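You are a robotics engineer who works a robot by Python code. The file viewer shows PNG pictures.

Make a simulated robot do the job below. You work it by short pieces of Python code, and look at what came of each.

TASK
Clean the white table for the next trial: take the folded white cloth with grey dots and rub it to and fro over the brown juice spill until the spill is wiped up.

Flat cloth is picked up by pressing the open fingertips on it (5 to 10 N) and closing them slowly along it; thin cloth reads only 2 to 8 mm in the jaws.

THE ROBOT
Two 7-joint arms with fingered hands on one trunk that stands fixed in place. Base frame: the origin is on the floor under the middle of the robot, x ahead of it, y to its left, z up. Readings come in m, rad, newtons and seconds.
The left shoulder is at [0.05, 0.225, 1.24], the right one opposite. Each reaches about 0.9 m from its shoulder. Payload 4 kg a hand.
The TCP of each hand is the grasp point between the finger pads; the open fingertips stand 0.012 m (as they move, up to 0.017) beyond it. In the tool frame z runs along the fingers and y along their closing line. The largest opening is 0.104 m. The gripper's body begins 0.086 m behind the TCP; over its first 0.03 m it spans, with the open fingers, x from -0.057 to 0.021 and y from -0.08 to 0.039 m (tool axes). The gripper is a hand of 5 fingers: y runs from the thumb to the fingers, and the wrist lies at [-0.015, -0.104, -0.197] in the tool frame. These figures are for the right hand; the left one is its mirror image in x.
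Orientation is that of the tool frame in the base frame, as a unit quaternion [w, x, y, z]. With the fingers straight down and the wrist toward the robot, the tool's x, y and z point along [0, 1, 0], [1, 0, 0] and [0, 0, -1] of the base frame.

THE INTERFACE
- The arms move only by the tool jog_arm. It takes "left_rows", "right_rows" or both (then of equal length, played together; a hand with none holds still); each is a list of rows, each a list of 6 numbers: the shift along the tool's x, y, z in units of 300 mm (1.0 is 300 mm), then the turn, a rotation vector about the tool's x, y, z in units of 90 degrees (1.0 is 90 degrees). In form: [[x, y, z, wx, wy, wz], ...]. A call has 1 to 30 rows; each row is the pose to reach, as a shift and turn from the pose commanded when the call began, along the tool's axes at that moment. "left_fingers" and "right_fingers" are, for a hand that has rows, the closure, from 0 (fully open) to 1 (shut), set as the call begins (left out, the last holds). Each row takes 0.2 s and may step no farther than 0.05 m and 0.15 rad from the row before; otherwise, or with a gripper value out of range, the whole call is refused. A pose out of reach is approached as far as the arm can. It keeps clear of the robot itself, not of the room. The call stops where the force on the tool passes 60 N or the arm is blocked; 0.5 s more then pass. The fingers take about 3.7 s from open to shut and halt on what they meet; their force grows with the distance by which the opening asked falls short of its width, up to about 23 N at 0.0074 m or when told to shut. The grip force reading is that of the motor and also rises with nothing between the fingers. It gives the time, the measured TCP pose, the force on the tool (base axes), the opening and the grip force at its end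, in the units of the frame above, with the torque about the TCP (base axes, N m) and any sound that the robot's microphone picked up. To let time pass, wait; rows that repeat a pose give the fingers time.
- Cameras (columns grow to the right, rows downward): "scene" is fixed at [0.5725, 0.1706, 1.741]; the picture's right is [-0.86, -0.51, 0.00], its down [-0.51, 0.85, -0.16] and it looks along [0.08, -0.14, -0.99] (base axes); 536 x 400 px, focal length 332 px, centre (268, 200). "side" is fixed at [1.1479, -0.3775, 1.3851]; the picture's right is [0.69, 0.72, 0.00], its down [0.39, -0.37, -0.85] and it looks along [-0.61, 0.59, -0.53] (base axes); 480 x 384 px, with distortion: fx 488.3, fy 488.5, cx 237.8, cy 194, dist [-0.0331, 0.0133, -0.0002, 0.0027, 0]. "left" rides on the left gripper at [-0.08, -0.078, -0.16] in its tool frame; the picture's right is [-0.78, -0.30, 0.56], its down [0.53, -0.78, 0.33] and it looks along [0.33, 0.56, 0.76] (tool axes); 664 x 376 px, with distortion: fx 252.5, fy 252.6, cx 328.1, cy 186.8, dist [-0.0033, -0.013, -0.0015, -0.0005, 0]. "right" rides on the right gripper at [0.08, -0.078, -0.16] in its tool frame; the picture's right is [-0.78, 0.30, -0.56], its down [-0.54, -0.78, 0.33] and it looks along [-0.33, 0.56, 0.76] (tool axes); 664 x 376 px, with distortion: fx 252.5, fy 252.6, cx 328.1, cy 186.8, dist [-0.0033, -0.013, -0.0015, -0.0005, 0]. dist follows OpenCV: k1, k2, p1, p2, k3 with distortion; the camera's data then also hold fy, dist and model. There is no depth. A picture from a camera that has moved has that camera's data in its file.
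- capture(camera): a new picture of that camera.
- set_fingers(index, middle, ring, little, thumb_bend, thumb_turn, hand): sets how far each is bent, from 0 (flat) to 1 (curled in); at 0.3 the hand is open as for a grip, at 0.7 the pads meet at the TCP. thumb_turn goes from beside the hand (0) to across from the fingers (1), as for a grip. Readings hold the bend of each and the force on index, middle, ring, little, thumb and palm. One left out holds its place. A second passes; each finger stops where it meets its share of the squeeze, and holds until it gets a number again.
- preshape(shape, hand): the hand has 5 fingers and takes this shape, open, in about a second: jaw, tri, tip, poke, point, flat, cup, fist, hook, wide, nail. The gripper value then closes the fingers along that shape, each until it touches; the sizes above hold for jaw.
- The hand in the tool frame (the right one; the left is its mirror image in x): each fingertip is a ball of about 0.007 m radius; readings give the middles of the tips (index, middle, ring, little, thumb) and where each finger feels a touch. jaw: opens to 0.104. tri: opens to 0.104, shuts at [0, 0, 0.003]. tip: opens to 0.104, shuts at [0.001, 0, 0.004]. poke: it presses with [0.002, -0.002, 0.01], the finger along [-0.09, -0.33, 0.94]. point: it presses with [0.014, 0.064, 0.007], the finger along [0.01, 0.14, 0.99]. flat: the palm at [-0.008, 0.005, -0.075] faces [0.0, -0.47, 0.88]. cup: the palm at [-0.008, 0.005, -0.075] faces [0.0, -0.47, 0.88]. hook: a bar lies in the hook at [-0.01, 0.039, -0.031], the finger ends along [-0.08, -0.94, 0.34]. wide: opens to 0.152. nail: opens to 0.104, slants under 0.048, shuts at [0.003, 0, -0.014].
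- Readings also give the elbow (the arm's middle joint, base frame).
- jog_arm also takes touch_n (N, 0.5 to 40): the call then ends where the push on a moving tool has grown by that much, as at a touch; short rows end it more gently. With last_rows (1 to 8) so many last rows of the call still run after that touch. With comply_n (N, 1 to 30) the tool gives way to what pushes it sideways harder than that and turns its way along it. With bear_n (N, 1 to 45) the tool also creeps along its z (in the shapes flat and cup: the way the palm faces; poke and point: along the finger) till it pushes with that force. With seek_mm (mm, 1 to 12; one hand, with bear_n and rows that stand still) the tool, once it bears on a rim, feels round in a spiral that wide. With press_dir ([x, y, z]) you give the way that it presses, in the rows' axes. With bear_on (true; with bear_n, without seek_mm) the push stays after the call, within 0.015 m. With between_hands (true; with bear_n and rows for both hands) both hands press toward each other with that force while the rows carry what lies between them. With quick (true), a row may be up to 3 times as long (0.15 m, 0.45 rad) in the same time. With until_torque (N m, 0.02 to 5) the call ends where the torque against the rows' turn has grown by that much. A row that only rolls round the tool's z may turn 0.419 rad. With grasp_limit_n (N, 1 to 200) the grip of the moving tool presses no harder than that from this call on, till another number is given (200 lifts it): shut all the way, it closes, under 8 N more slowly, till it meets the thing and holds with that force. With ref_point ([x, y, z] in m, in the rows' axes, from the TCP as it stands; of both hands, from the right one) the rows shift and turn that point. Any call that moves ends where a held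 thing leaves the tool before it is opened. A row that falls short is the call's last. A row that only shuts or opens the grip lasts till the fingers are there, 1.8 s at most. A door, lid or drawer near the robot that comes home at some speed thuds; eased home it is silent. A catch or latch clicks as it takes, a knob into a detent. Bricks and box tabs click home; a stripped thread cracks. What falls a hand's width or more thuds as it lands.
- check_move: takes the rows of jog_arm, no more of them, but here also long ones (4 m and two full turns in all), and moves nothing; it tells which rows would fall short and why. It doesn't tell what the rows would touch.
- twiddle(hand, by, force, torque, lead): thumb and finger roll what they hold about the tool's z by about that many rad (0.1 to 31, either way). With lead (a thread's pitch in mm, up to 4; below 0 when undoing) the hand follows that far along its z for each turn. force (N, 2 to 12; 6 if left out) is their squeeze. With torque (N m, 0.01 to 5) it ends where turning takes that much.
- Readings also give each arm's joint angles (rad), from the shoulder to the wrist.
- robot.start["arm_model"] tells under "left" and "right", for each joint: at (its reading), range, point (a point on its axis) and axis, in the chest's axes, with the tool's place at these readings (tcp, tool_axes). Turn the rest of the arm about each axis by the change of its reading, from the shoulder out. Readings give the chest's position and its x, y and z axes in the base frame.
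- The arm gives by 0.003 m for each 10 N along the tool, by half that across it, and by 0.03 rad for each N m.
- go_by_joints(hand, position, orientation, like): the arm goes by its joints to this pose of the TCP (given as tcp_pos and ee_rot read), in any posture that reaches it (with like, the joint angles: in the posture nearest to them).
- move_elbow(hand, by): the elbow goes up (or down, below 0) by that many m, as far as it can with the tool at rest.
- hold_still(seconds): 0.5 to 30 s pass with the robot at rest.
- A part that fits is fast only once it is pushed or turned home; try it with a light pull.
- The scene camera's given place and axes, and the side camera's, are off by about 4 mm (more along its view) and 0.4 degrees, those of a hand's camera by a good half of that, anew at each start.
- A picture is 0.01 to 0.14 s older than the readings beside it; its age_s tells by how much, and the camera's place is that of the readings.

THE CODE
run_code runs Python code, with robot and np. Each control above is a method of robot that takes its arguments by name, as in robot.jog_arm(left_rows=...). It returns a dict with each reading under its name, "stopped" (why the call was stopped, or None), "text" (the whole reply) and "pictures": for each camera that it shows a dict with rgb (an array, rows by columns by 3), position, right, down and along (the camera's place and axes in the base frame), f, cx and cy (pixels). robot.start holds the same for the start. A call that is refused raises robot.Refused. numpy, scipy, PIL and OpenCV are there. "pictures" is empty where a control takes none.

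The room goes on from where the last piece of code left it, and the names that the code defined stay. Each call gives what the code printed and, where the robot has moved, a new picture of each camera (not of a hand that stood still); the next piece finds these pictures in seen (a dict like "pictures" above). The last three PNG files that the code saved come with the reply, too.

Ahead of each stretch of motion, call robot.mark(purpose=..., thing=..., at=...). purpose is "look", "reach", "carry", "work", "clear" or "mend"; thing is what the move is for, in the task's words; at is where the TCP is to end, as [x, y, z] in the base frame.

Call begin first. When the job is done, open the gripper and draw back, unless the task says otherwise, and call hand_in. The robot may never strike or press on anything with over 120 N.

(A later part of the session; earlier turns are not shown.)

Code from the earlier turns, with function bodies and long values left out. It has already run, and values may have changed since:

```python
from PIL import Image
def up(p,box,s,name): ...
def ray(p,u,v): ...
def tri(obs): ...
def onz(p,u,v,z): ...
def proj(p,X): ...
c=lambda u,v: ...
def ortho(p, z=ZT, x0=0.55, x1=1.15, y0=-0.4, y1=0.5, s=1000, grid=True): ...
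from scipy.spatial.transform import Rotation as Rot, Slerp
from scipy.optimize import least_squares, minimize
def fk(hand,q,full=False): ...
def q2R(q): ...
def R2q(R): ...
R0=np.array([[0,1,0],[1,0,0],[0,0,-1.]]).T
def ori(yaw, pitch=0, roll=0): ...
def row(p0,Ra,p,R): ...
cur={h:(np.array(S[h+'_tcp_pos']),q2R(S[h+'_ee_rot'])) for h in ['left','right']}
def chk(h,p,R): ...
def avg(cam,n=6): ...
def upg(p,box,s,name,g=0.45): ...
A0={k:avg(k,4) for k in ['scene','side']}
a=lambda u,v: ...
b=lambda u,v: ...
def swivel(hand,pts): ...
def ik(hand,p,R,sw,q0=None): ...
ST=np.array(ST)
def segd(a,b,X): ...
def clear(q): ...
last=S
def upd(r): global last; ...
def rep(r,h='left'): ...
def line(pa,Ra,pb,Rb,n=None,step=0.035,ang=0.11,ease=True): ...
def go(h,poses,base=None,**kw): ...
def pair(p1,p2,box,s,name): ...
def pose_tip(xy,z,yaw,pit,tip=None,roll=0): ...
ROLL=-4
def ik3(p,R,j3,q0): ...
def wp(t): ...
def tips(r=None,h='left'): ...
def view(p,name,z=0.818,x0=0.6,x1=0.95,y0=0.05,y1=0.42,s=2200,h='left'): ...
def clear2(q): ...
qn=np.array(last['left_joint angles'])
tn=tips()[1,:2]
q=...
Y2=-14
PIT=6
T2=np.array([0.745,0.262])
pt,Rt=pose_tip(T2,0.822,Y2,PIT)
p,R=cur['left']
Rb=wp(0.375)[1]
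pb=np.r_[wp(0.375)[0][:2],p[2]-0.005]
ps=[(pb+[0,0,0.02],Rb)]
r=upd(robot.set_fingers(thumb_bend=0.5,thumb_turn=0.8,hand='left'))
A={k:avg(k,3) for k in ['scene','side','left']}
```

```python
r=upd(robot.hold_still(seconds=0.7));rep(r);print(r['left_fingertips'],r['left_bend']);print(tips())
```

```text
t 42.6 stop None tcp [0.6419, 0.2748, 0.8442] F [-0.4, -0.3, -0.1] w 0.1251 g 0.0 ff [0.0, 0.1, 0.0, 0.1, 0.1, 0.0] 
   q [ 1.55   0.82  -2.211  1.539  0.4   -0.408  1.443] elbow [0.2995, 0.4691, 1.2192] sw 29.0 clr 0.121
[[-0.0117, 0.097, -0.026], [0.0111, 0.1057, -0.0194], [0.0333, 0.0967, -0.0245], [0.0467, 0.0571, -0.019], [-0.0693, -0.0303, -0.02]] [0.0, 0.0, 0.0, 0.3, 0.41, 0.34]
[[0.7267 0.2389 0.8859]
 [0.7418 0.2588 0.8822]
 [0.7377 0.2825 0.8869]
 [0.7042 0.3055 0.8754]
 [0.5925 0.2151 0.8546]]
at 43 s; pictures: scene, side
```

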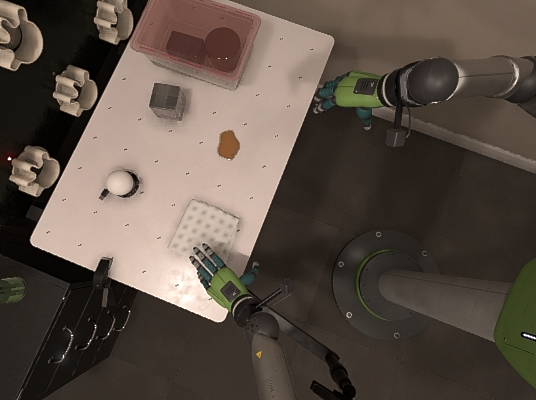

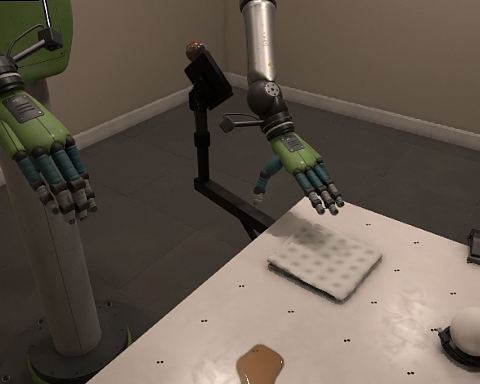

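```python
r=upd(robot.set_fingers(thumb_bend=0.9,hand='left'));rep(r);print(r['left_fingertips'],r['left_bend'],r['text'].split('\n')[-1]);print(tips())
```

```text
t 43.9 stop None tcp [0.6419, 0.2747, 0.8442] F [-1.0, -0.6, 0.6] w 0.0648 g 0.1 ff [0.1, 0.0, 0.0, 0.0, 0.0, 0.0] 
   q [ 1.55   0.82  -2.211  1.539  0.401 -0.408  1.443] elbow [0.2995, 0.4691, 1.2192] sw 29.0 clr 0.121
[[-0.0117, 0.097, -0.026], [0.0111, 0.1057, -0.0194], [0.0333, 0.0967, -0.0245], [0.0467, 0.0571, -0.019], [-0.0444, 0.024, -0.0249]] [0.0, 0.0, 0.0, 0.3, 0.95, 0.26] chest axes: [[1.0, 0.0, 0.0], [0.0, 1.0, 0.0], [0.0, 0.0, 1.0]]
[[0.7267 0.2388 0.8859]
 [0.7418 0.2587 0.8822]
 [0.7377 0.2824 0.8869]
 [0.7042 0.3054 0.8754]
 [0.6494 0.2254 0.8703]]
at 44 s; pictures: scene, left, side
```

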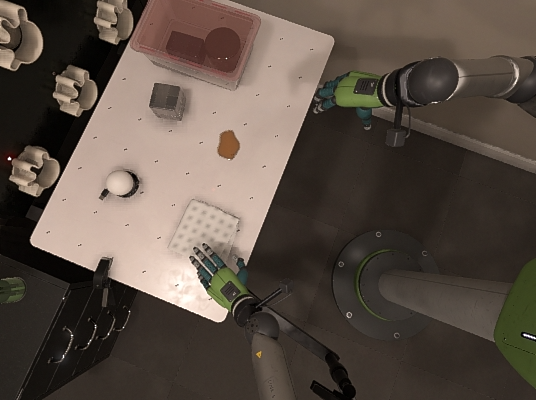

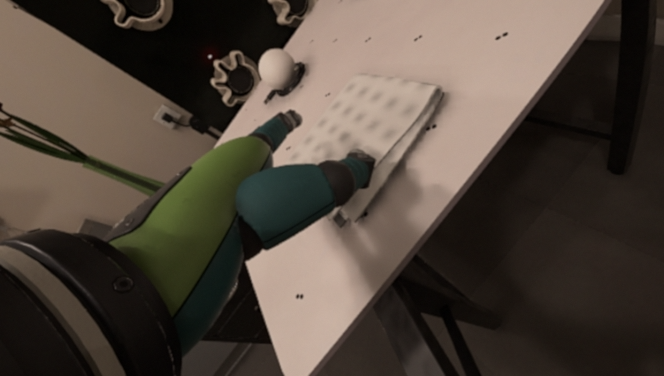

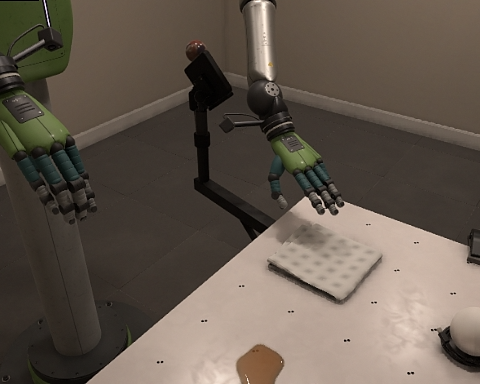

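```python
def ypr(R):
    y,p_,r_=Rot.from_matrix(R@R0.T).as_euler('ZYX',degrees=True);return np.array([y,-p_,r_]).round(1)
print(ypr(cur['left'][1]),ypr(q2R([0.074,0.463,0.88,0.073])),ypr(q2R([0.082,0.492,0.864,0.076])))
TIP=np.array([0.011,0.1057,-0.0194]);Y2=-15;PIT=5.5;ROLL=-1.5;T2=np.array([0.7425,0.258])
pa,Ra=pose_tip(T2,0.845,Y2,PIT,roll=ROLL);pb,_=pose_tip(T2,0.818,Y2,PIT,roll=ROLL)
print(pb+[0,0,0.004]+np.array(last['left_fingertips'])@Ra.T)
robot.mark(purpose='reach',thing='folded white cloth with grey dots',at=[float(x) for x in pb+[0,0,0.004]])
r=go('left',line(*cur['left'],pa,Ra,n=3,ease=False)+line(pa,Ra,pb,Ra,n=7,ease=False),touch_n=4)
print(r.get('left_touch'),r['left_fingertips'],ypr(cur['left'][1]));print(tips())
A={k:avg(k,2) for k in ['scene','side','left']}
view(A['scene'],'c.png',x0=0.56,x1=0.9);up(A['left'],(220,20,460,240),4,'b.png')
```

```text
[-14.7  10.    3.3] [34.9 11.4 -3.7] [31.1 12.2 -3.9]
[[0.7276 0.2387 0.8283]
 [0.7425 0.2581 0.822 ]
 [0.7392 0.2821 0.8256]
 [0.7051 0.3049 0.816 ]
 [0.649  0.2259 0.8211]]
t 47.2 stop stopped in row 10 (left hand): the force on the tool changed by as much as was asked; the commanded pose now lies on the row's line, as far along as the tool got tcp [0.6413, 0.2742, 0.795] F [0.3, -0.6, 1.5] w 0.061 g 0.8 ff [0.0, 1.7, 0.1, 0.0, 0.0, 0.1] 
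   q [ 1.454  0.752 -2.217  1.37   0.569 -0.255  1.333] elbow [0.3114, 0.4528, 1.1961] sw 32.2 clr 0.115
[None, [0.0111, 0.1066, -0.016], None, None, None] [[-0.0117, 0.097, -0.026], [0.0103, 0.1085, -0.0227], [0.033, 0.0979, -0.0242], [0.0467, 0.0562, -0.0197], [-0.0438, 0.0289, -0.0321]] [-15.1   5.8  -1.4]
[[0.729  0.2392 0.831 ]
 [0.7462 0.2572 0.8283]
 [0.7418 0.2819 0.8282]
 [0.7057 0.3057 0.8191]
 [0.6546 0.2261 0.831 ]]
at 47 s; pictures: scene, left, side, c.png, b.png
```

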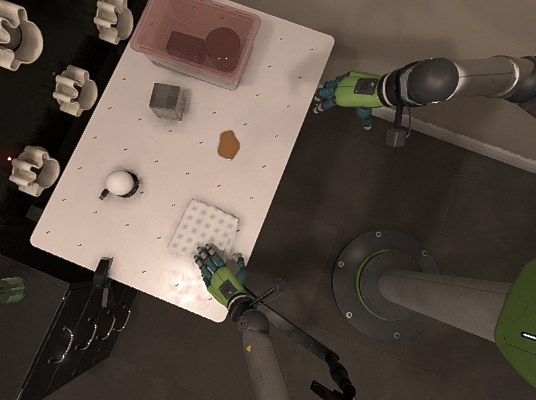

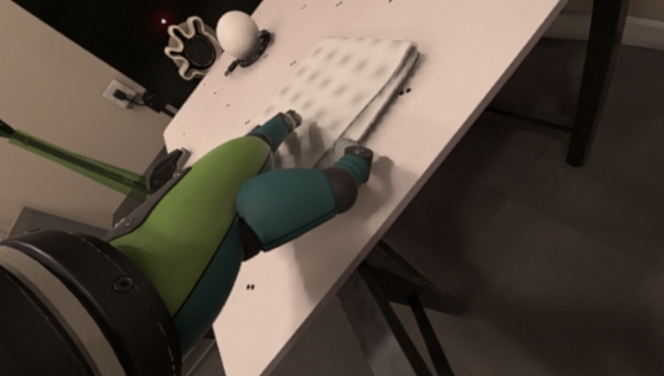

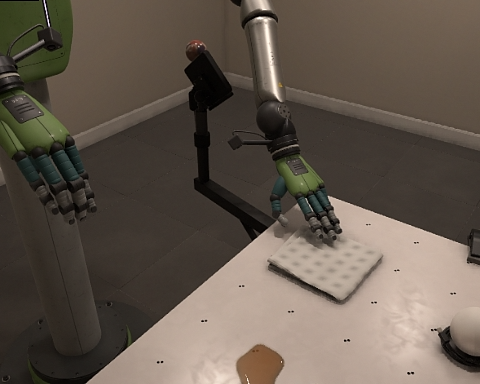

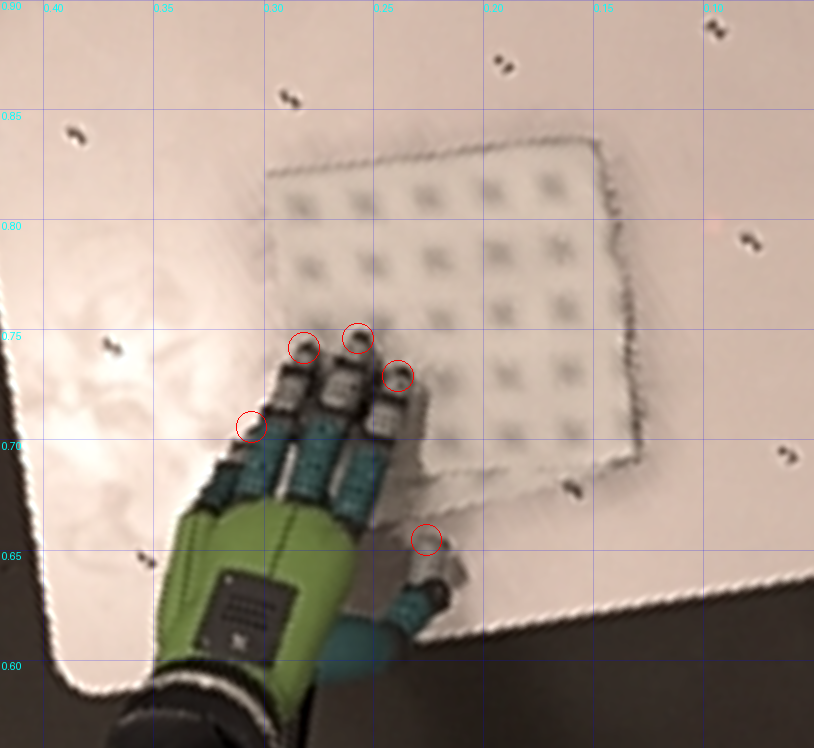

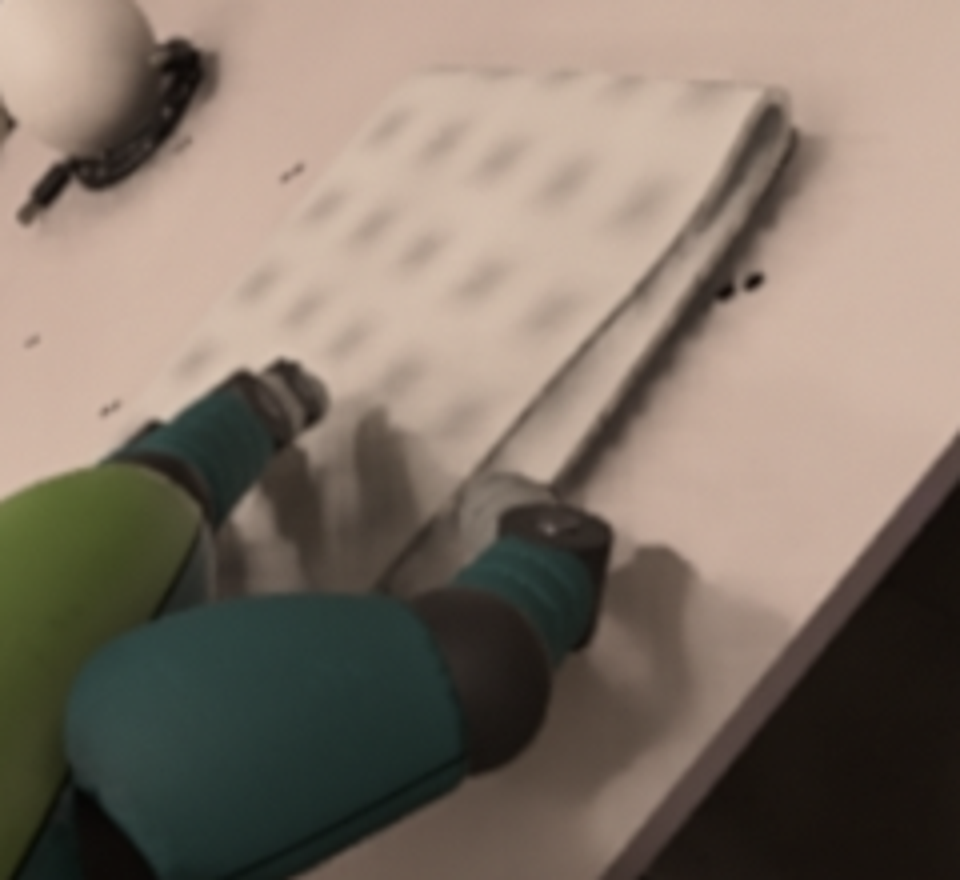

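```python
TIP=np.array([0.011,0.108,-0.023]);PIT=9.7;ROLL=5
def tipnow():
    p,R=cur['left'];return p+R@TIP
def down(): return list(cur['left'][1].T@np.array([0,0,-1.]))
X=tipnow();y_,p_,r_=ypr(cur['left'][1])
ps=[pose_tip(X[:2]+np.array([-0.002,0])*t,X[2],Y2,p_+(PIT-p_)*t,roll=r_+(ROLL-r_)*t) for t in [0.3,0.7,1,1]]
r=go('left',ps,bear_n=6,press_dir=down())
def st(r=None):
    r=last if r is None else r
    print(r.get('left_touch'),r['left_fingertips'],ypr(cur['left'][1]),clear2(r['left_joint angles']),r['left_ft_torque']);print(tips())
st()
```

```text
t 48.5 stop None tcp [0.6407, 0.2758, 0.7842] F [0.5, -0.1, 2.2] w 0.0619 g 1.0 ff [0.1, 1.9, 0.0, 0.0, 0.1, 0.0] 
   q [ 1.316  0.792 -2.03   1.415  0.305 -0.415  1.396] elbow [0.2952, 0.4623, 1.1679] sw 23.7 clr 0.089
[None, [0.0101, 0.1079, -0.0172], None, None, None] [[-0.0124, 0.0982, -0.0265], [0.011, 0.109, -0.023], [0.033, 0.0979, -0.0242], [0.0467, 0.0562, -0.0197], [-0.0438, 0.0289, -0.0321]] [-14.9   9.5   4.9] [0.089, 0.108] [-0.01, -0.18, -0.01]
[[0.7265 0.2378 0.8255]
 [0.7431 0.2578 0.8258]
 [0.7376 0.2818 0.8269]
 [0.702  0.3059 0.8168]
 [0.6518 0.2249 0.8169]]
at 48 s; pictures: scene, left, side
```

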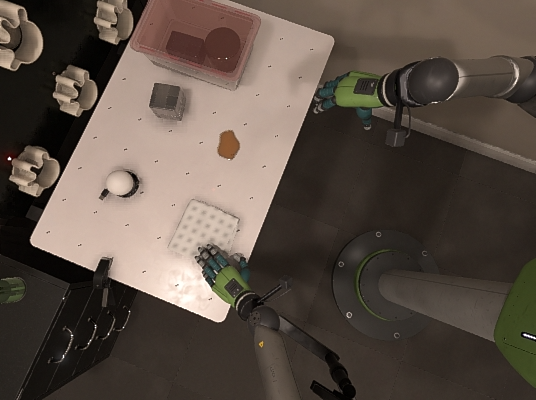

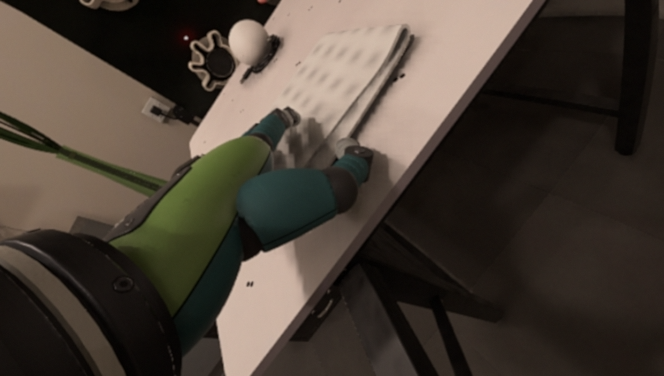

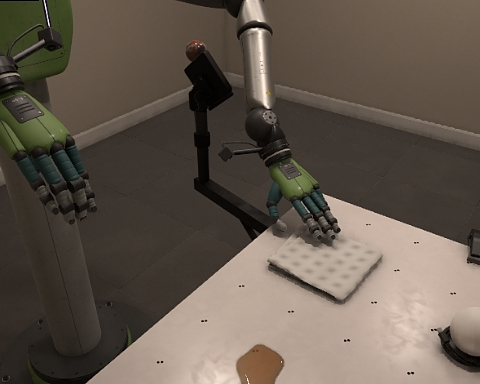

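```python
T3=np.array([0.825,-0.008])
robot.mark(purpose='carry',thing='folded white cloth with grey dots',at=[float(x) for x in pose_tip(T3,0.825,Y2,PIT,roll=ROLL)[0]])
X=tipnow()
offs=[(0,0),(0.001,0),(0.005,-0.003),(0.011,-0.009),(0.018,-0.02),(0.026,-0.035),(0.033,-0.052),(0.039,-0.068),(0.042,-0.078)]
ps=[pose_tip(X[:2]+o,X[2]-0.003,Y2,PIT,roll=ROLL) for o in offs]
r=go('left',ps,bear_n=6,press_dir=down());st()
A={k:avg(k,2) for k in ['scene','left']}
view(A['scene'],'c.png',x0=0.6,x1=0.94,y0=0,y1=0.37);up(A['left'],(220,0,460,220),4,'b.png')
```

```text
t 50.8 stop None tcp [0.683, 0.1976, 0.7808] F [-0.5, 0.9, 4.7] w 0.062 g 2.4 ff [0.2, 3.3, 1.2, 0.2, 0.1, 0.1] 
   q [ 1.29   0.576 -1.99   1.253  0.387 -0.473  1.375] elbow [0.336, 0.3991, 1.1457] sw 20.3 clr 0.085
[None, [0.0119, 0.1083, -0.0193], [0.0312, 0.0964, -0.0206], None, None] [[-0.0117, 0.0978, -0.0295], [0.0116, 0.1096, -0.0243], [0.0332, 0.0985, -0.0252], [0.0463, 0.0605, -0.0212], [-0.0446, 0.0286, -0.0315]] [-14.7  10.3   5. ] [0.086, 0.085] [-0.13, -0.49, 0.12]
[[0.7676 0.1608 0.8261]
 [0.7854 0.1806 0.8251]
 [0.7798 0.2042 0.8259]
 [0.7475 0.2265 0.8163]
 [0.6936 0.1461 0.8129]]
at 51 s; pictures: scene, left, side, c.png, b.png
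```

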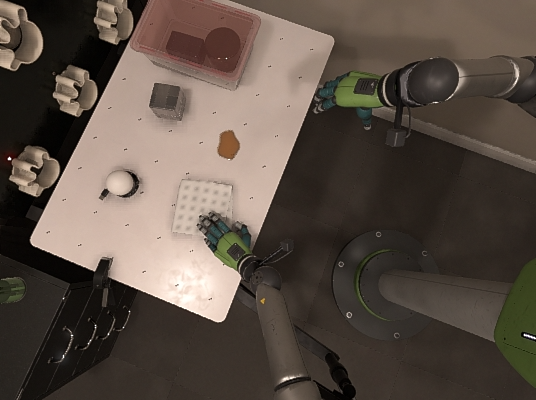

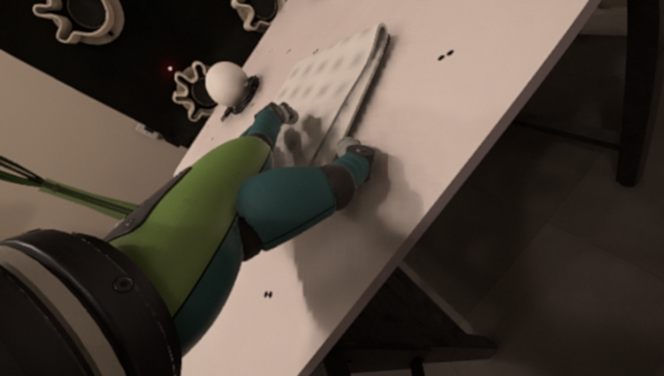

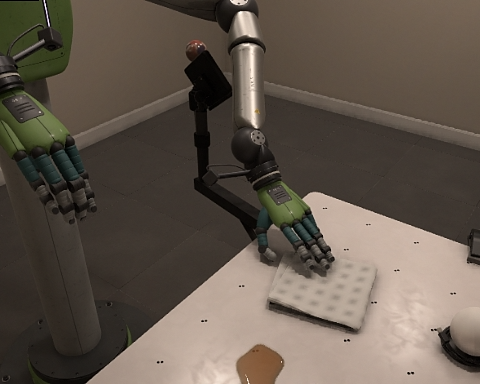

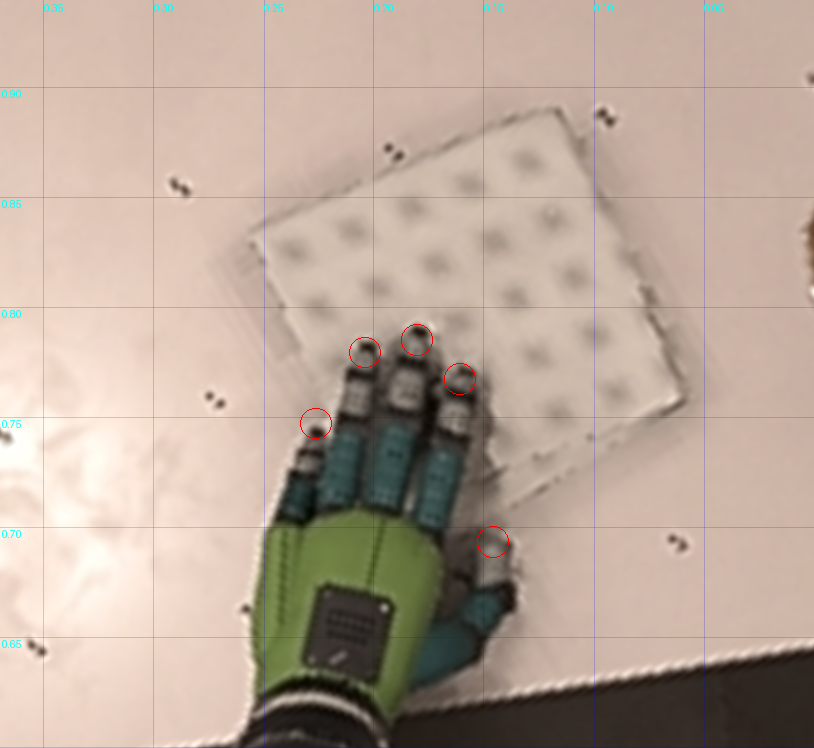

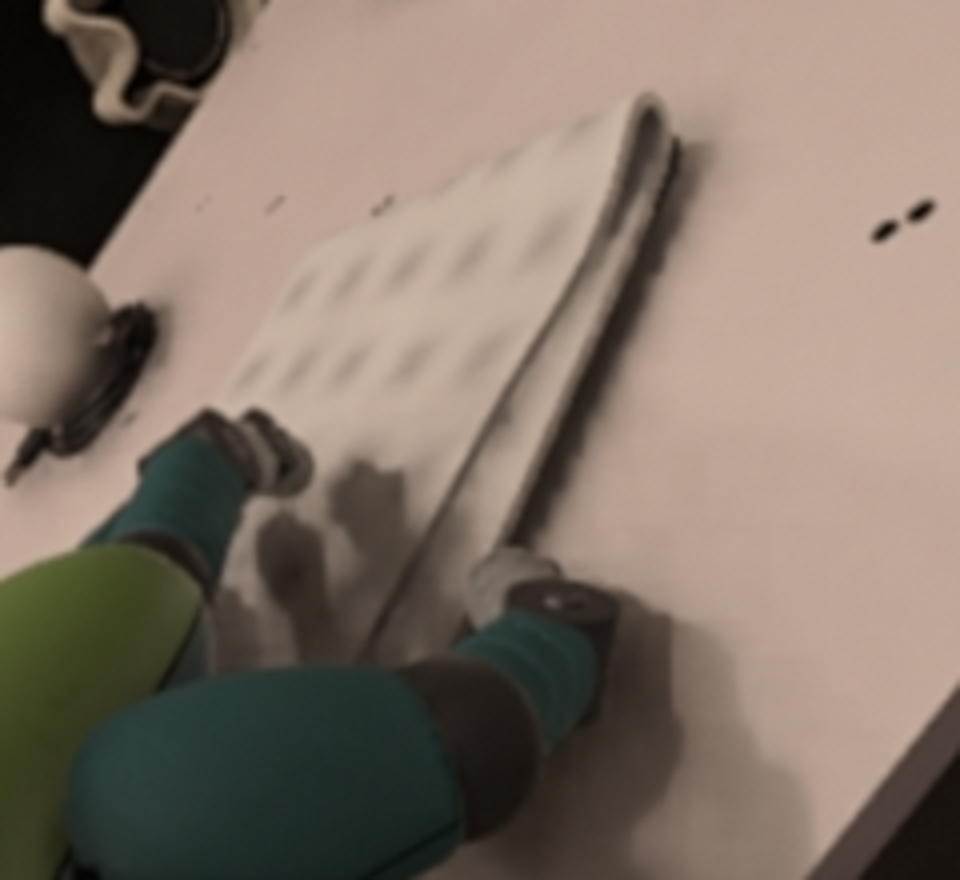

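```python
def R2(a):a=np.radians(a);return np.array([[np.cos(a),-np.sin(a)],[np.sin(a),np.cos(a)]])
tp=tips()[:,:2];LOC=(tp-tp[1])@R2(-14.7)   # tips relative to the middle tip, hand axes
HW=np.array([0.081,0.080])
def sim(state,path,N,mt,W=0.45,mf=0.45,share=(0.15,0.55,0.3)):
    c=np.array(state[:2]);th=state[2];out=[]
    pp=[np.array(path[0],float)];marks=[]
    for a,b in zip(path[:-1],path[1:]):
        a=np.array(a,float);b=np.array(b,float);n=max(1,int(np.ceil(np.linalg.norm(b[:2]-a[:2])/0.003)))
        pp+=[a+(b-a)*k/n for k in range(1,n+1)];marks.append(len(pp)-2)
    for i,(a,b) in enumerate(zip(pp[:-1],pp[1:])):
        Fa=a[:2]+LOC@R2(a[2]).T;Fb=b[:2]+LOC@R2(b[2]).T;Rp=R2(th)
        L=(Fa-c)@Rp;V=(Fb-Fa)@Rp*1000
        w=np.array(share)*N*(np.abs(L[:3])<HW).all(1);w*=N/max(w.sum(),1e-9)
        cp=(w@L[:3])/(w.sum()+W)/HW
        K=np.array([[1,1],[1,-1],[-1,1],[-1,-1]]);Nk=(w.sum()+W)*np.prod((1+K*cp)/2,1);Pk=K*HW
        vel=lambda x,P_:x[:2]+x[2]*10*np.stack([-P_[:,1],P_[:,0]],1)
        hk=[]
        for j in (3,4):
            d=np.abs(L[j])-HW
            if (d>0).all(): n=-np.sign(L[j])*d/np.linalg.norm(d);g=np.linalg.norm(d)
            else: k=np.argmax(d);n=-np.sign(L[j][k])*np.eye(2)[k];g=d[k]
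            hk.append((j,n,(g-0.006)*1000))
        fn=np.zeros(2);x=np.r_[V[1],0]
        for it in range(3):
            def pen(x):
                vr=vel(x,L)-V;return vr,np.array([max(0,-(g+n@vr[j])) for j,n,g in hk])
            def f(x):
                vr,pn=pen(x)
                return mt*Nk@np.sqrt((vel(x,Pk)**2).sum(1)+.01)+mf*w@np.sqrt((vr[:3]**2).sum(1)+.01)+1.0*pn@pn+sum(mf*fn[k]*np.sqrt((n[0]*vr[j][1]-n[1]*vr[j][0])**2+.01) for k,(j,n,g) in enumerate(hk))
            x=minimize(f,x).x;fn=2*pen(x)[1]
        c=c+Rp@x[:2]/1000;th+=np.degrees(x[2]/100)
        if i in marks:out.append((round(float(c[0]),3),round(float(c[1]),3),int(round(th))))
    return out
path0=[(0.743+a,0.258+b,-15) for a,b in offs]
for mt,W in [(0.42,0.45),(0.45,0.2),(0.45,0.45),(0.5,0.45),(0.4,1.0)]:
    print(mt,W,sim((0.752,0.215,7),path0,4.5,mt,W,share=(0.03,.7,.27))[-1])
```

```text
0.42 0.45 (0.786, 0.146, 10)
0.45 0.2 (0.787, 0.146, 10)
0.45 0.45 (0.786, 0.146, 10)
0.5 0.45 (0.786, 0.146, 10)
0.4 1.0 (0.786, 0.146, 9)
at 51 s; pictures: none, as the robot has not moved
```

```python
HW=np.array([0.088,0.081])
for mt,W,N in [(0.45,0.45,4.5),(0.45,0.6,2),(0.55,0.45,4),(0.7,0.45,4),(0.45,1.5,3),(1.0,0.45,4)]:
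    print(mt,W,N,sim((0.752,0.217,7),path0,N,mt,W,share=(0.03,.7,.27))[-1])
view(A['scene'],'c.png',z=0.812,x0=0.62,x1=0.94,y0=0,y1=0.32,s=3000)
g=ortho(A0['scene'],z=0.806,x0=0.6,x1=0.9,y0=0.12,y1=0.42,s=3000);g=Image.fromarray(np.clip((np.array(g).astype(float)-130)*2.6,0,255).astype(np.uint8));g.save('a.png')
```

```text
0.45 0.45 4.5 (0.789, 0.146, 10)
0.45 0.6 2 (0.79, 0.146, 10)
0.55 0.45 4 (0.79, 0.146, 11)
0.7 0.45 4 (0.79, 0.147, 11)
0.45 1.5 3 (0.789, 0.146, 10)
1.0 0.45 4 (0.79, 0.148, 12)
at 51 s; pictures: c.png, a.png
```

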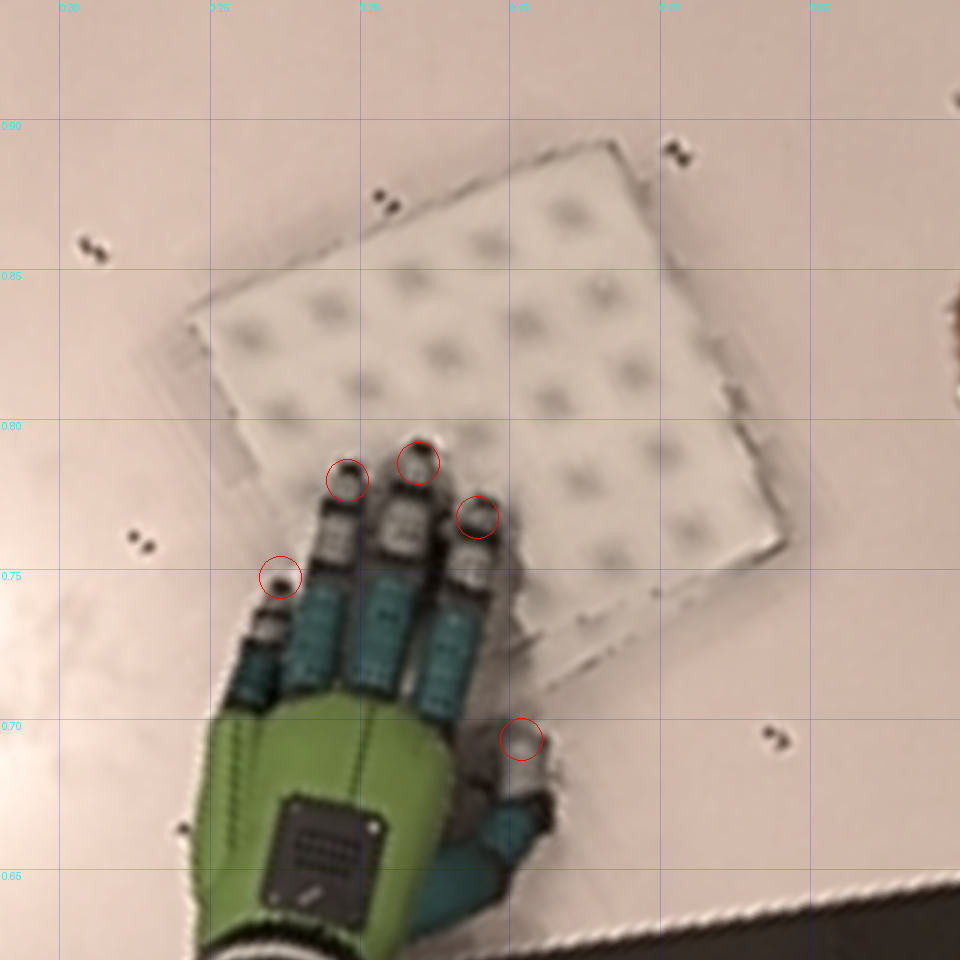

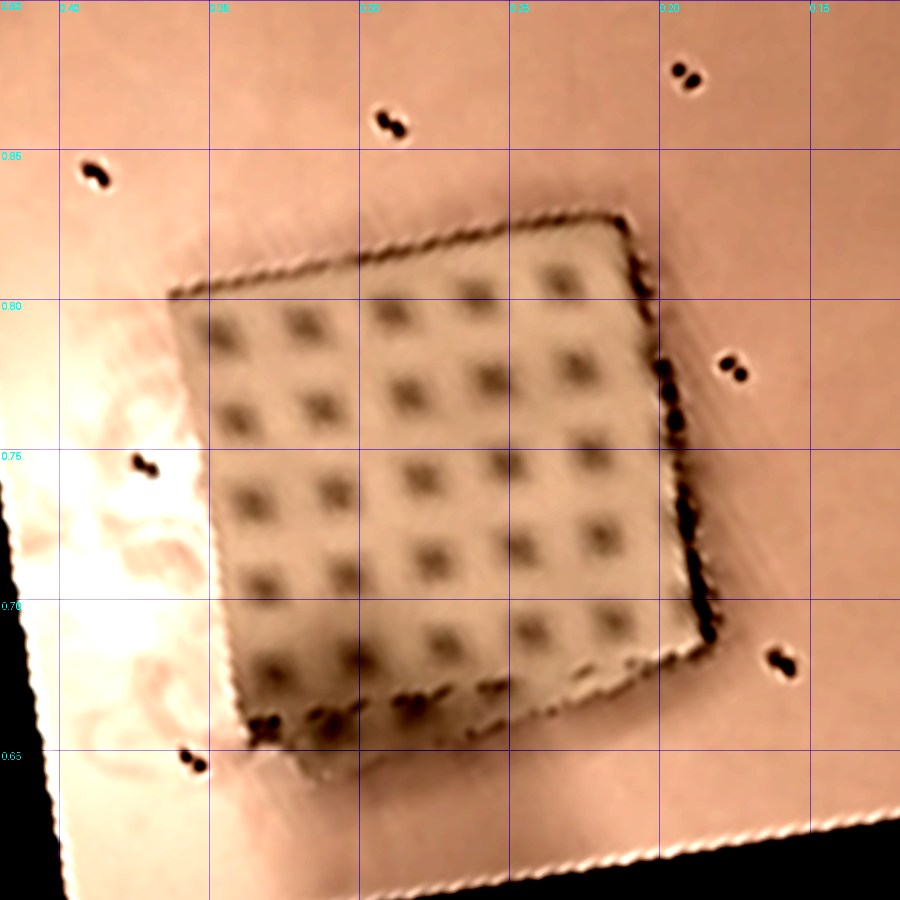

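```python
r=upd(robot.move_elbow(hand='left',by=0.03));rep(r)
X=tipnow();y_=ypr(cur['left'][1])[0]
T3=np.array([0.808,0.04]);Y3=-26
ts=np.linspace(0,1,11)[1:];ss=0.4*ts+0.6*(1-np.cos(np.pi*ts))/2
ps=[pose_tip(X[:2]+(T3-X[:2])*s,X[2]-0.001,y_+(Y3-y_)*s,PIT,roll=ROLL) for s in ss]
r=go('left',ps,bear_n=6,press_dir=down());st()
A={k:avg(k,2) for k in ['scene','left']}
view(A['scene'],'c.png',x0=0.64,x1=1.0,y0=-0.2,y1=0.2)
```

```text
t 51.8 stop None tcp [0.683, 0.1974, 0.7807] F [0.2, 1.0, 4.6] w 0.0621 g 2.4 ff [0.0, 3.6, 1.2, 0.0, 0.1, 0.0] 
   q [ 1.391  0.525 -2.189  1.251  0.325 -0.435  1.599] elbow [0.3543, 0.3855, 1.1765] sw 30.5 clr 0.098
t 54.3 stop None tcp [0.7155, 0.078, 0.7817] F [-0.1, 2.4, 6.5] w 0.0621 g 3.4 ff [0.1, 4.5, 1.8, 0.2, 0.1, 0.0] 
   q [ 1.395  0.234 -2.257  1.     0.562 -0.281  1.421] elbow [0.384, 0.2896, 1.1685] sw 34.2 clr 0.094
[None, [0.0114, 0.1077, -0.0176], [0.034, 0.0954, -0.0203], None, None] [[-0.0113, 0.0978, -0.0315], [0.0129, 0.1088, -0.0228], [0.034, 0.0988, -0.0258], [0.0491, 0.0499, -0.0153], [-0.0455, 0.0287, -0.0309]] [-25.7  10.    4.9] [0.094, 0.122] [-0.25, -0.57, 0.29]
[[0.7915 0.026  0.8286]
 [0.8131 0.0432 0.824 ]
 [0.8125 0.0665 0.827 ]
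 [0.7774 0.1011 0.8095]
 [0.716  0.0246 0.8132]]
at 54 s; pictures: scene, left, side, c.png
```

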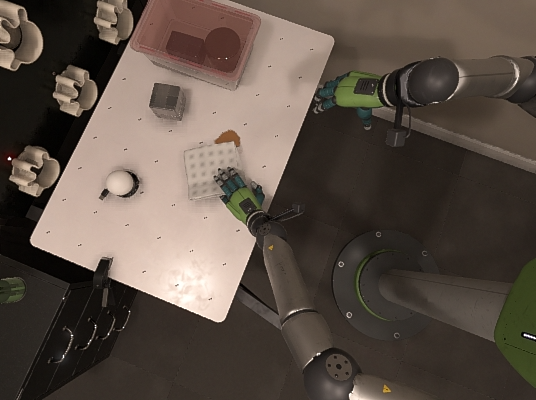

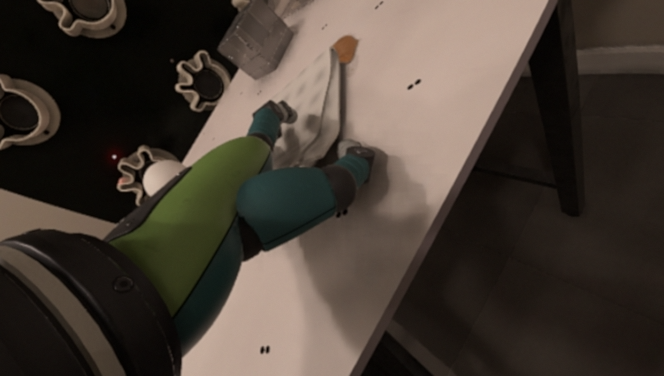

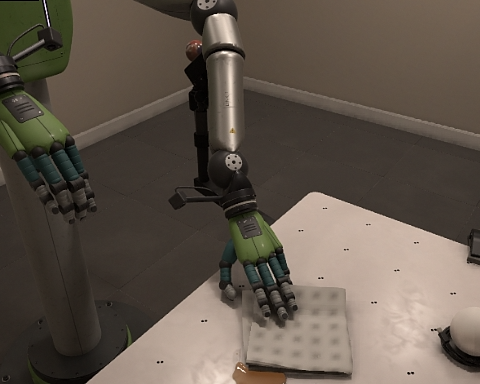

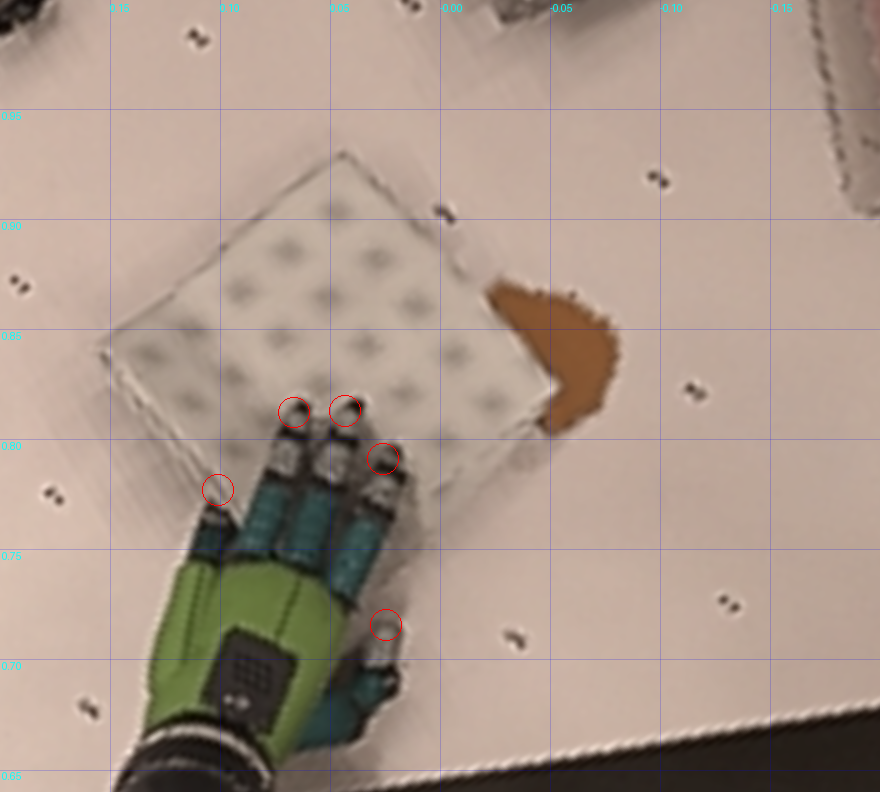

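```python
A={k:avg(k,3) for k in ['scene','left','side']}
up(A['side'],(200,230,380,384),6,'a.png');up(A['left'],(230,10,410,200),5,'b.png');up(A['scene'],(170,115,280,235),8,'c.png')
print(proj(A['side'],tips()))
```

```text
[[266.0483 313.1134]
 [283.8441 316.9787]
 [293.5718 307.7092]
 [290.429  293.7295]
 [231.7809 295.8107]]
at 54 s; pictures: a.png, b.png, c.png
```

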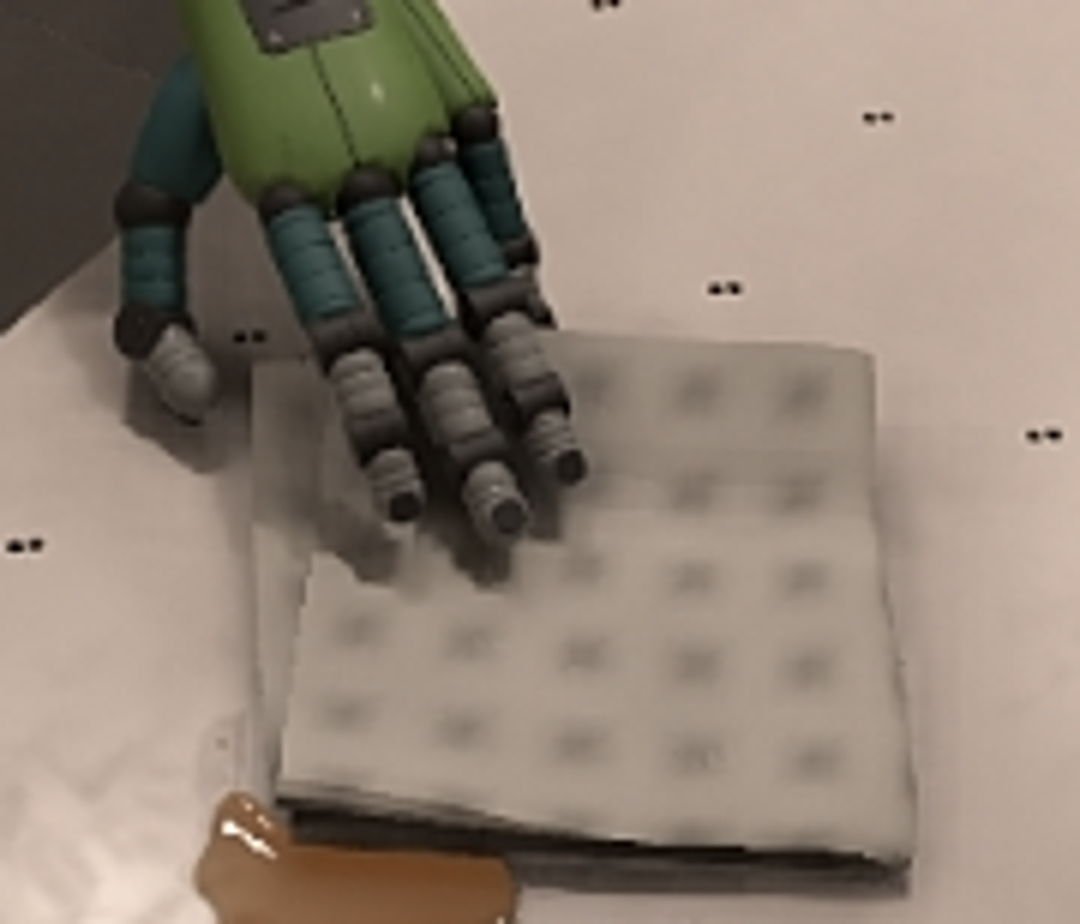

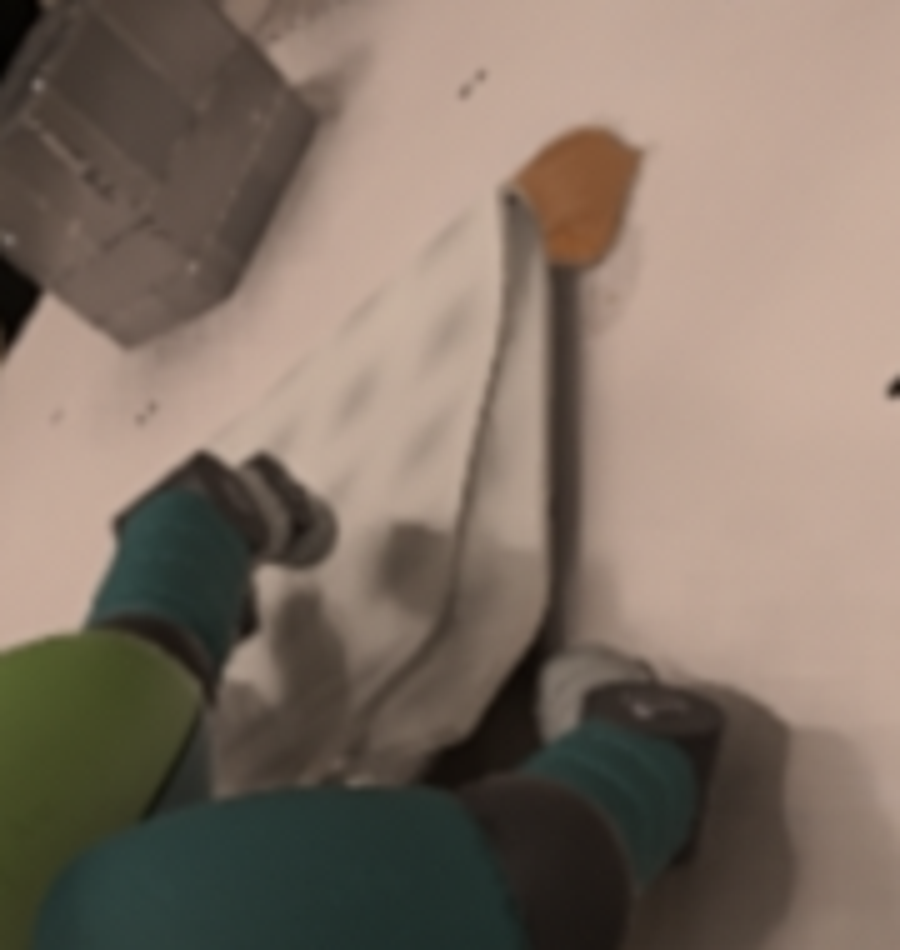

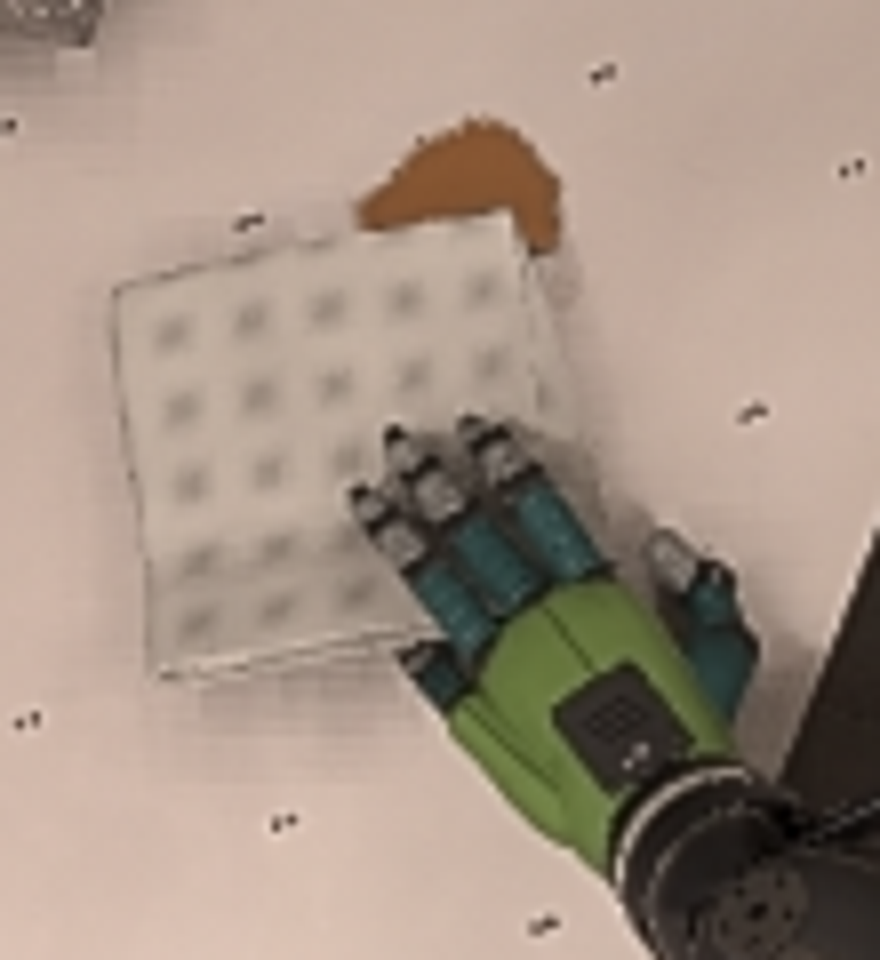

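```python
a=lambda u,v:(A['side'],200+(u+.5)/6-.5,230+(v+.5)/6-.5)
b=lambda u,v:(A['left'],230+(u+.5)/5-.5,10+(v+.5)/5-.5)
c=lambda u,v:(A['scene'],170+(u+.5)/8-.5,115+(v+.5)/8-.5)
for n,o in dict(c3top=[a(872,355),c(150,668)],c2=[a(908,860),c(113,293)],c1=[a(277,795),c(510,212)],hinge_far=[a(876,480),c(146,570)],dotA=[a(803,390),c(198,620)],dotB=[a(693,390),c(277,607)],dotC=[a(803,490),c(198,558)],dotD=[a(803,577),c(190,480)],dotE=[a(812,757),c(173,330)],mid_nail=[a(508,512),c(395,437)],ring_nail=[a(570,465),c(358,495)],mark=[a(1043,435),c(27,720)],thumb=[a(190,385),c(665,548)]).items():print(n,*tri(o))
C=np.array([0.832,0.052]);U=R2(39)[:,0];Vv=R2(39)[:,1]
def onplane(p,u,v,n,d):
    o,r=ray(p,u,v);return o+r*(d-n@o)/(n@r)
for uu in (-0.088,):
  for n,px in dict(hinge=(550,605),low_corner=(470,738),end=(425,780)).items():
    X=onplane(*b(*px),np.r_[U,0],U@C+uu);print(n,X,(X[:2]-C)@Vv)
T=tips();print(np.c_[(T[:,:2]-C)@R2(39),T[:,2]])
upg(A['left'],(240,90,400,220),7,'b.png',g=0.7)
```

```text
c3top [0.8428 0.1551 0.8293] [0.0025, 0.0025]
c2 [0.9368 0.0445 0.8048] [0.0018, 0.0018]
c1 [ 0.8256 -0.0539  0.8136] [0.0015, 0.0015]
hinge_far [0.8661 0.1262 0.8195] [0.0026, 0.0026]
dotA [0.8376 0.132  0.8283] [0.0021, 0.0021]
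dotB [0.8163 0.1134 0.8261] [0.0013, 0.0013]
dotC [0.8533 0.1128 0.8161] [0.0022, 0.0022]
dotD [0.8713 0.0899 0.8147] [0.0017, 0.0017]
dotE [0.9069 0.0461 0.8137] [0.0016, 0.0016]
mid_nail [0.8128 0.0412 0.8295] [0.0018, 0.0018]
ring_nail [0.8129 0.0655 0.8292] [0.0017, 0.0017]
mark [0.8787 0.1925 0.7991] [0.0018, 0.0018]
thumb [0.7123 0.0244 0.8153] [0.0017, 0.0017]
hinge [0.7525 0.0104 0.8052] 0.017705538281968018
low_corner [0.7322 0.0354 0.8168] 0.04988655673499731
end [0.7255 0.0437 0.8234] 0.06057698246181915
[[-0.0478  0.0052  0.8286]
 [-0.0203  0.005   0.824 ]
 [-0.006   0.0236  0.827 ]
 [-0.0115  0.0725  0.8095]
 [-0.1074  0.0517  0.8132]]
at 54 s; pictures: b.png
```

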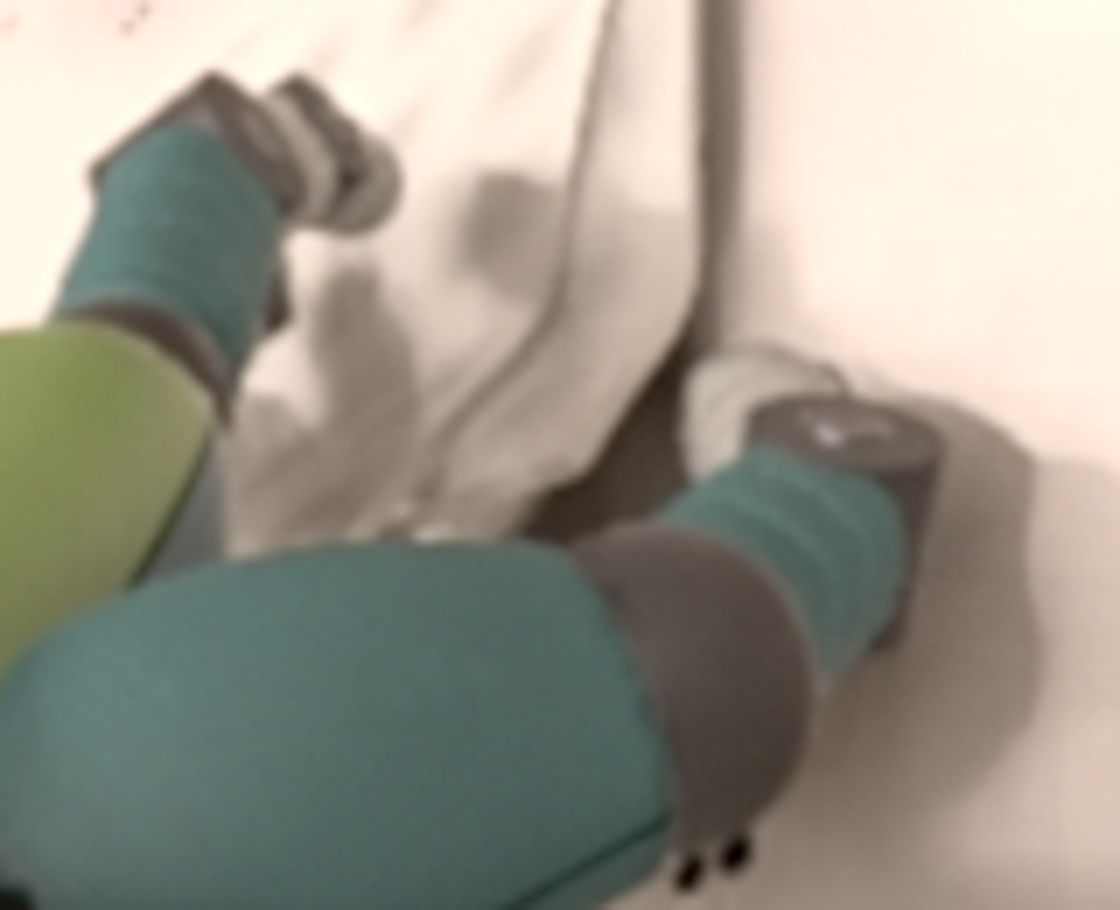

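```python
TH=np.array([-0.045,0.0287,-0.031])
def pose_th(u,v,z,yaw,pit,roll): return pose_tip(C+U*u+Vv*v,z,yaw,pit,tip=TH,roll=roll)
def uvz(T): return np.c_[(T[:,:2]-C)@R2(39),T[:,2]]
pe,Re=pose_th(-0.103,0.056,0.8135,-30,10,12)
print(uvz(pe+np.array(last['left_fingertips'])@Re.T))
pf,_=pose_th(-0.055,0.055,0.8135,-30,10,12)
print(robot.check_move(left_rows=[row(*cur['left'],pe,Re),row(*cur['left'],pf,Re)])['text'])
robot.mark(purpose='reach',thing='folded white cloth with grey dots',at=[float(x) for x in pf])
p,R=cur['left'];y_,p_,r_=ypr(R);base=(p-[0,0,0.002],ori(y_,p_-0.5,r_))
r=go('left',line(*base,pe,Re,n=5),base=base);st();print(uvz(tips()))
A={k:avg(k,2) for k in ['scene','left','side']}
up(A['side'],(200,230,380,384),6,'a.png');upg(A['left'],(230,60,410,220),6,'b.png',g=0.7)
```

```text
[[-0.0484  0.0055  0.8329]
 [-0.0205  0.0039  0.8314]
 [-0.0058  0.0215  0.8368]
 [-0.0068  0.0713  0.8213]
 [-0.1034  0.0558  0.8133]]
every row is in reach
left fingertips at the last pose, as now bent (base frame): [[0.826, 0.053, 0.826], [0.848, 0.069, 0.824], [0.849, 0.092, 0.829], [0.817, 0.13, 0.815], [0.751, 0.058, 0.808]]
t 55.8 stop None tcp [0.7155, 0.0851, 0.7867] F [-0.6, 0.6, 0.2] w 0.0625 g 5.0 ff [0.0, 0.8, 4.0, 5.7, 0.0, 0.0] 
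   q [ 1.377  0.26  -2.185  1.031  0.553 -0.354  1.236] elbow [0.3853, 0.2988, 1.1643] sw 29.8 clr 0.088
[None, [0.01, 0.1091, -0.0161], [0.0332, 0.0713, -0.041], [0.0474, 0.0566, -0.0312], None] [[-0.0113, 0.0978, -0.0315], [0.0093, 0.1091, -0.023], [0.032, 0.1, -0.0261], [0.0493, 0.0561, -0.0183], [-0.0444, 0.0281, -0.0318]] [-30.3   9.3  11.6] [0.088, 0.115] [-0.08, -0.1, 0.04]
[[0.786  0.0237 0.8308]
 [0.8073 0.0367 0.8285]
 [0.8094 0.0605 0.8345]
 [0.7819 0.098  0.8233]
 [0.7112 0.0298 0.8132]]
[[-0.0535  0.007   0.8308]
 [-0.0288  0.0036  0.8285]
 [-0.0122  0.0208  0.8345]
 [-0.01    0.0673  0.8233]
 [-0.1078  0.0588  0.8132]]
at 56 s; pictures: scene, left, side, a.png, b.png
```

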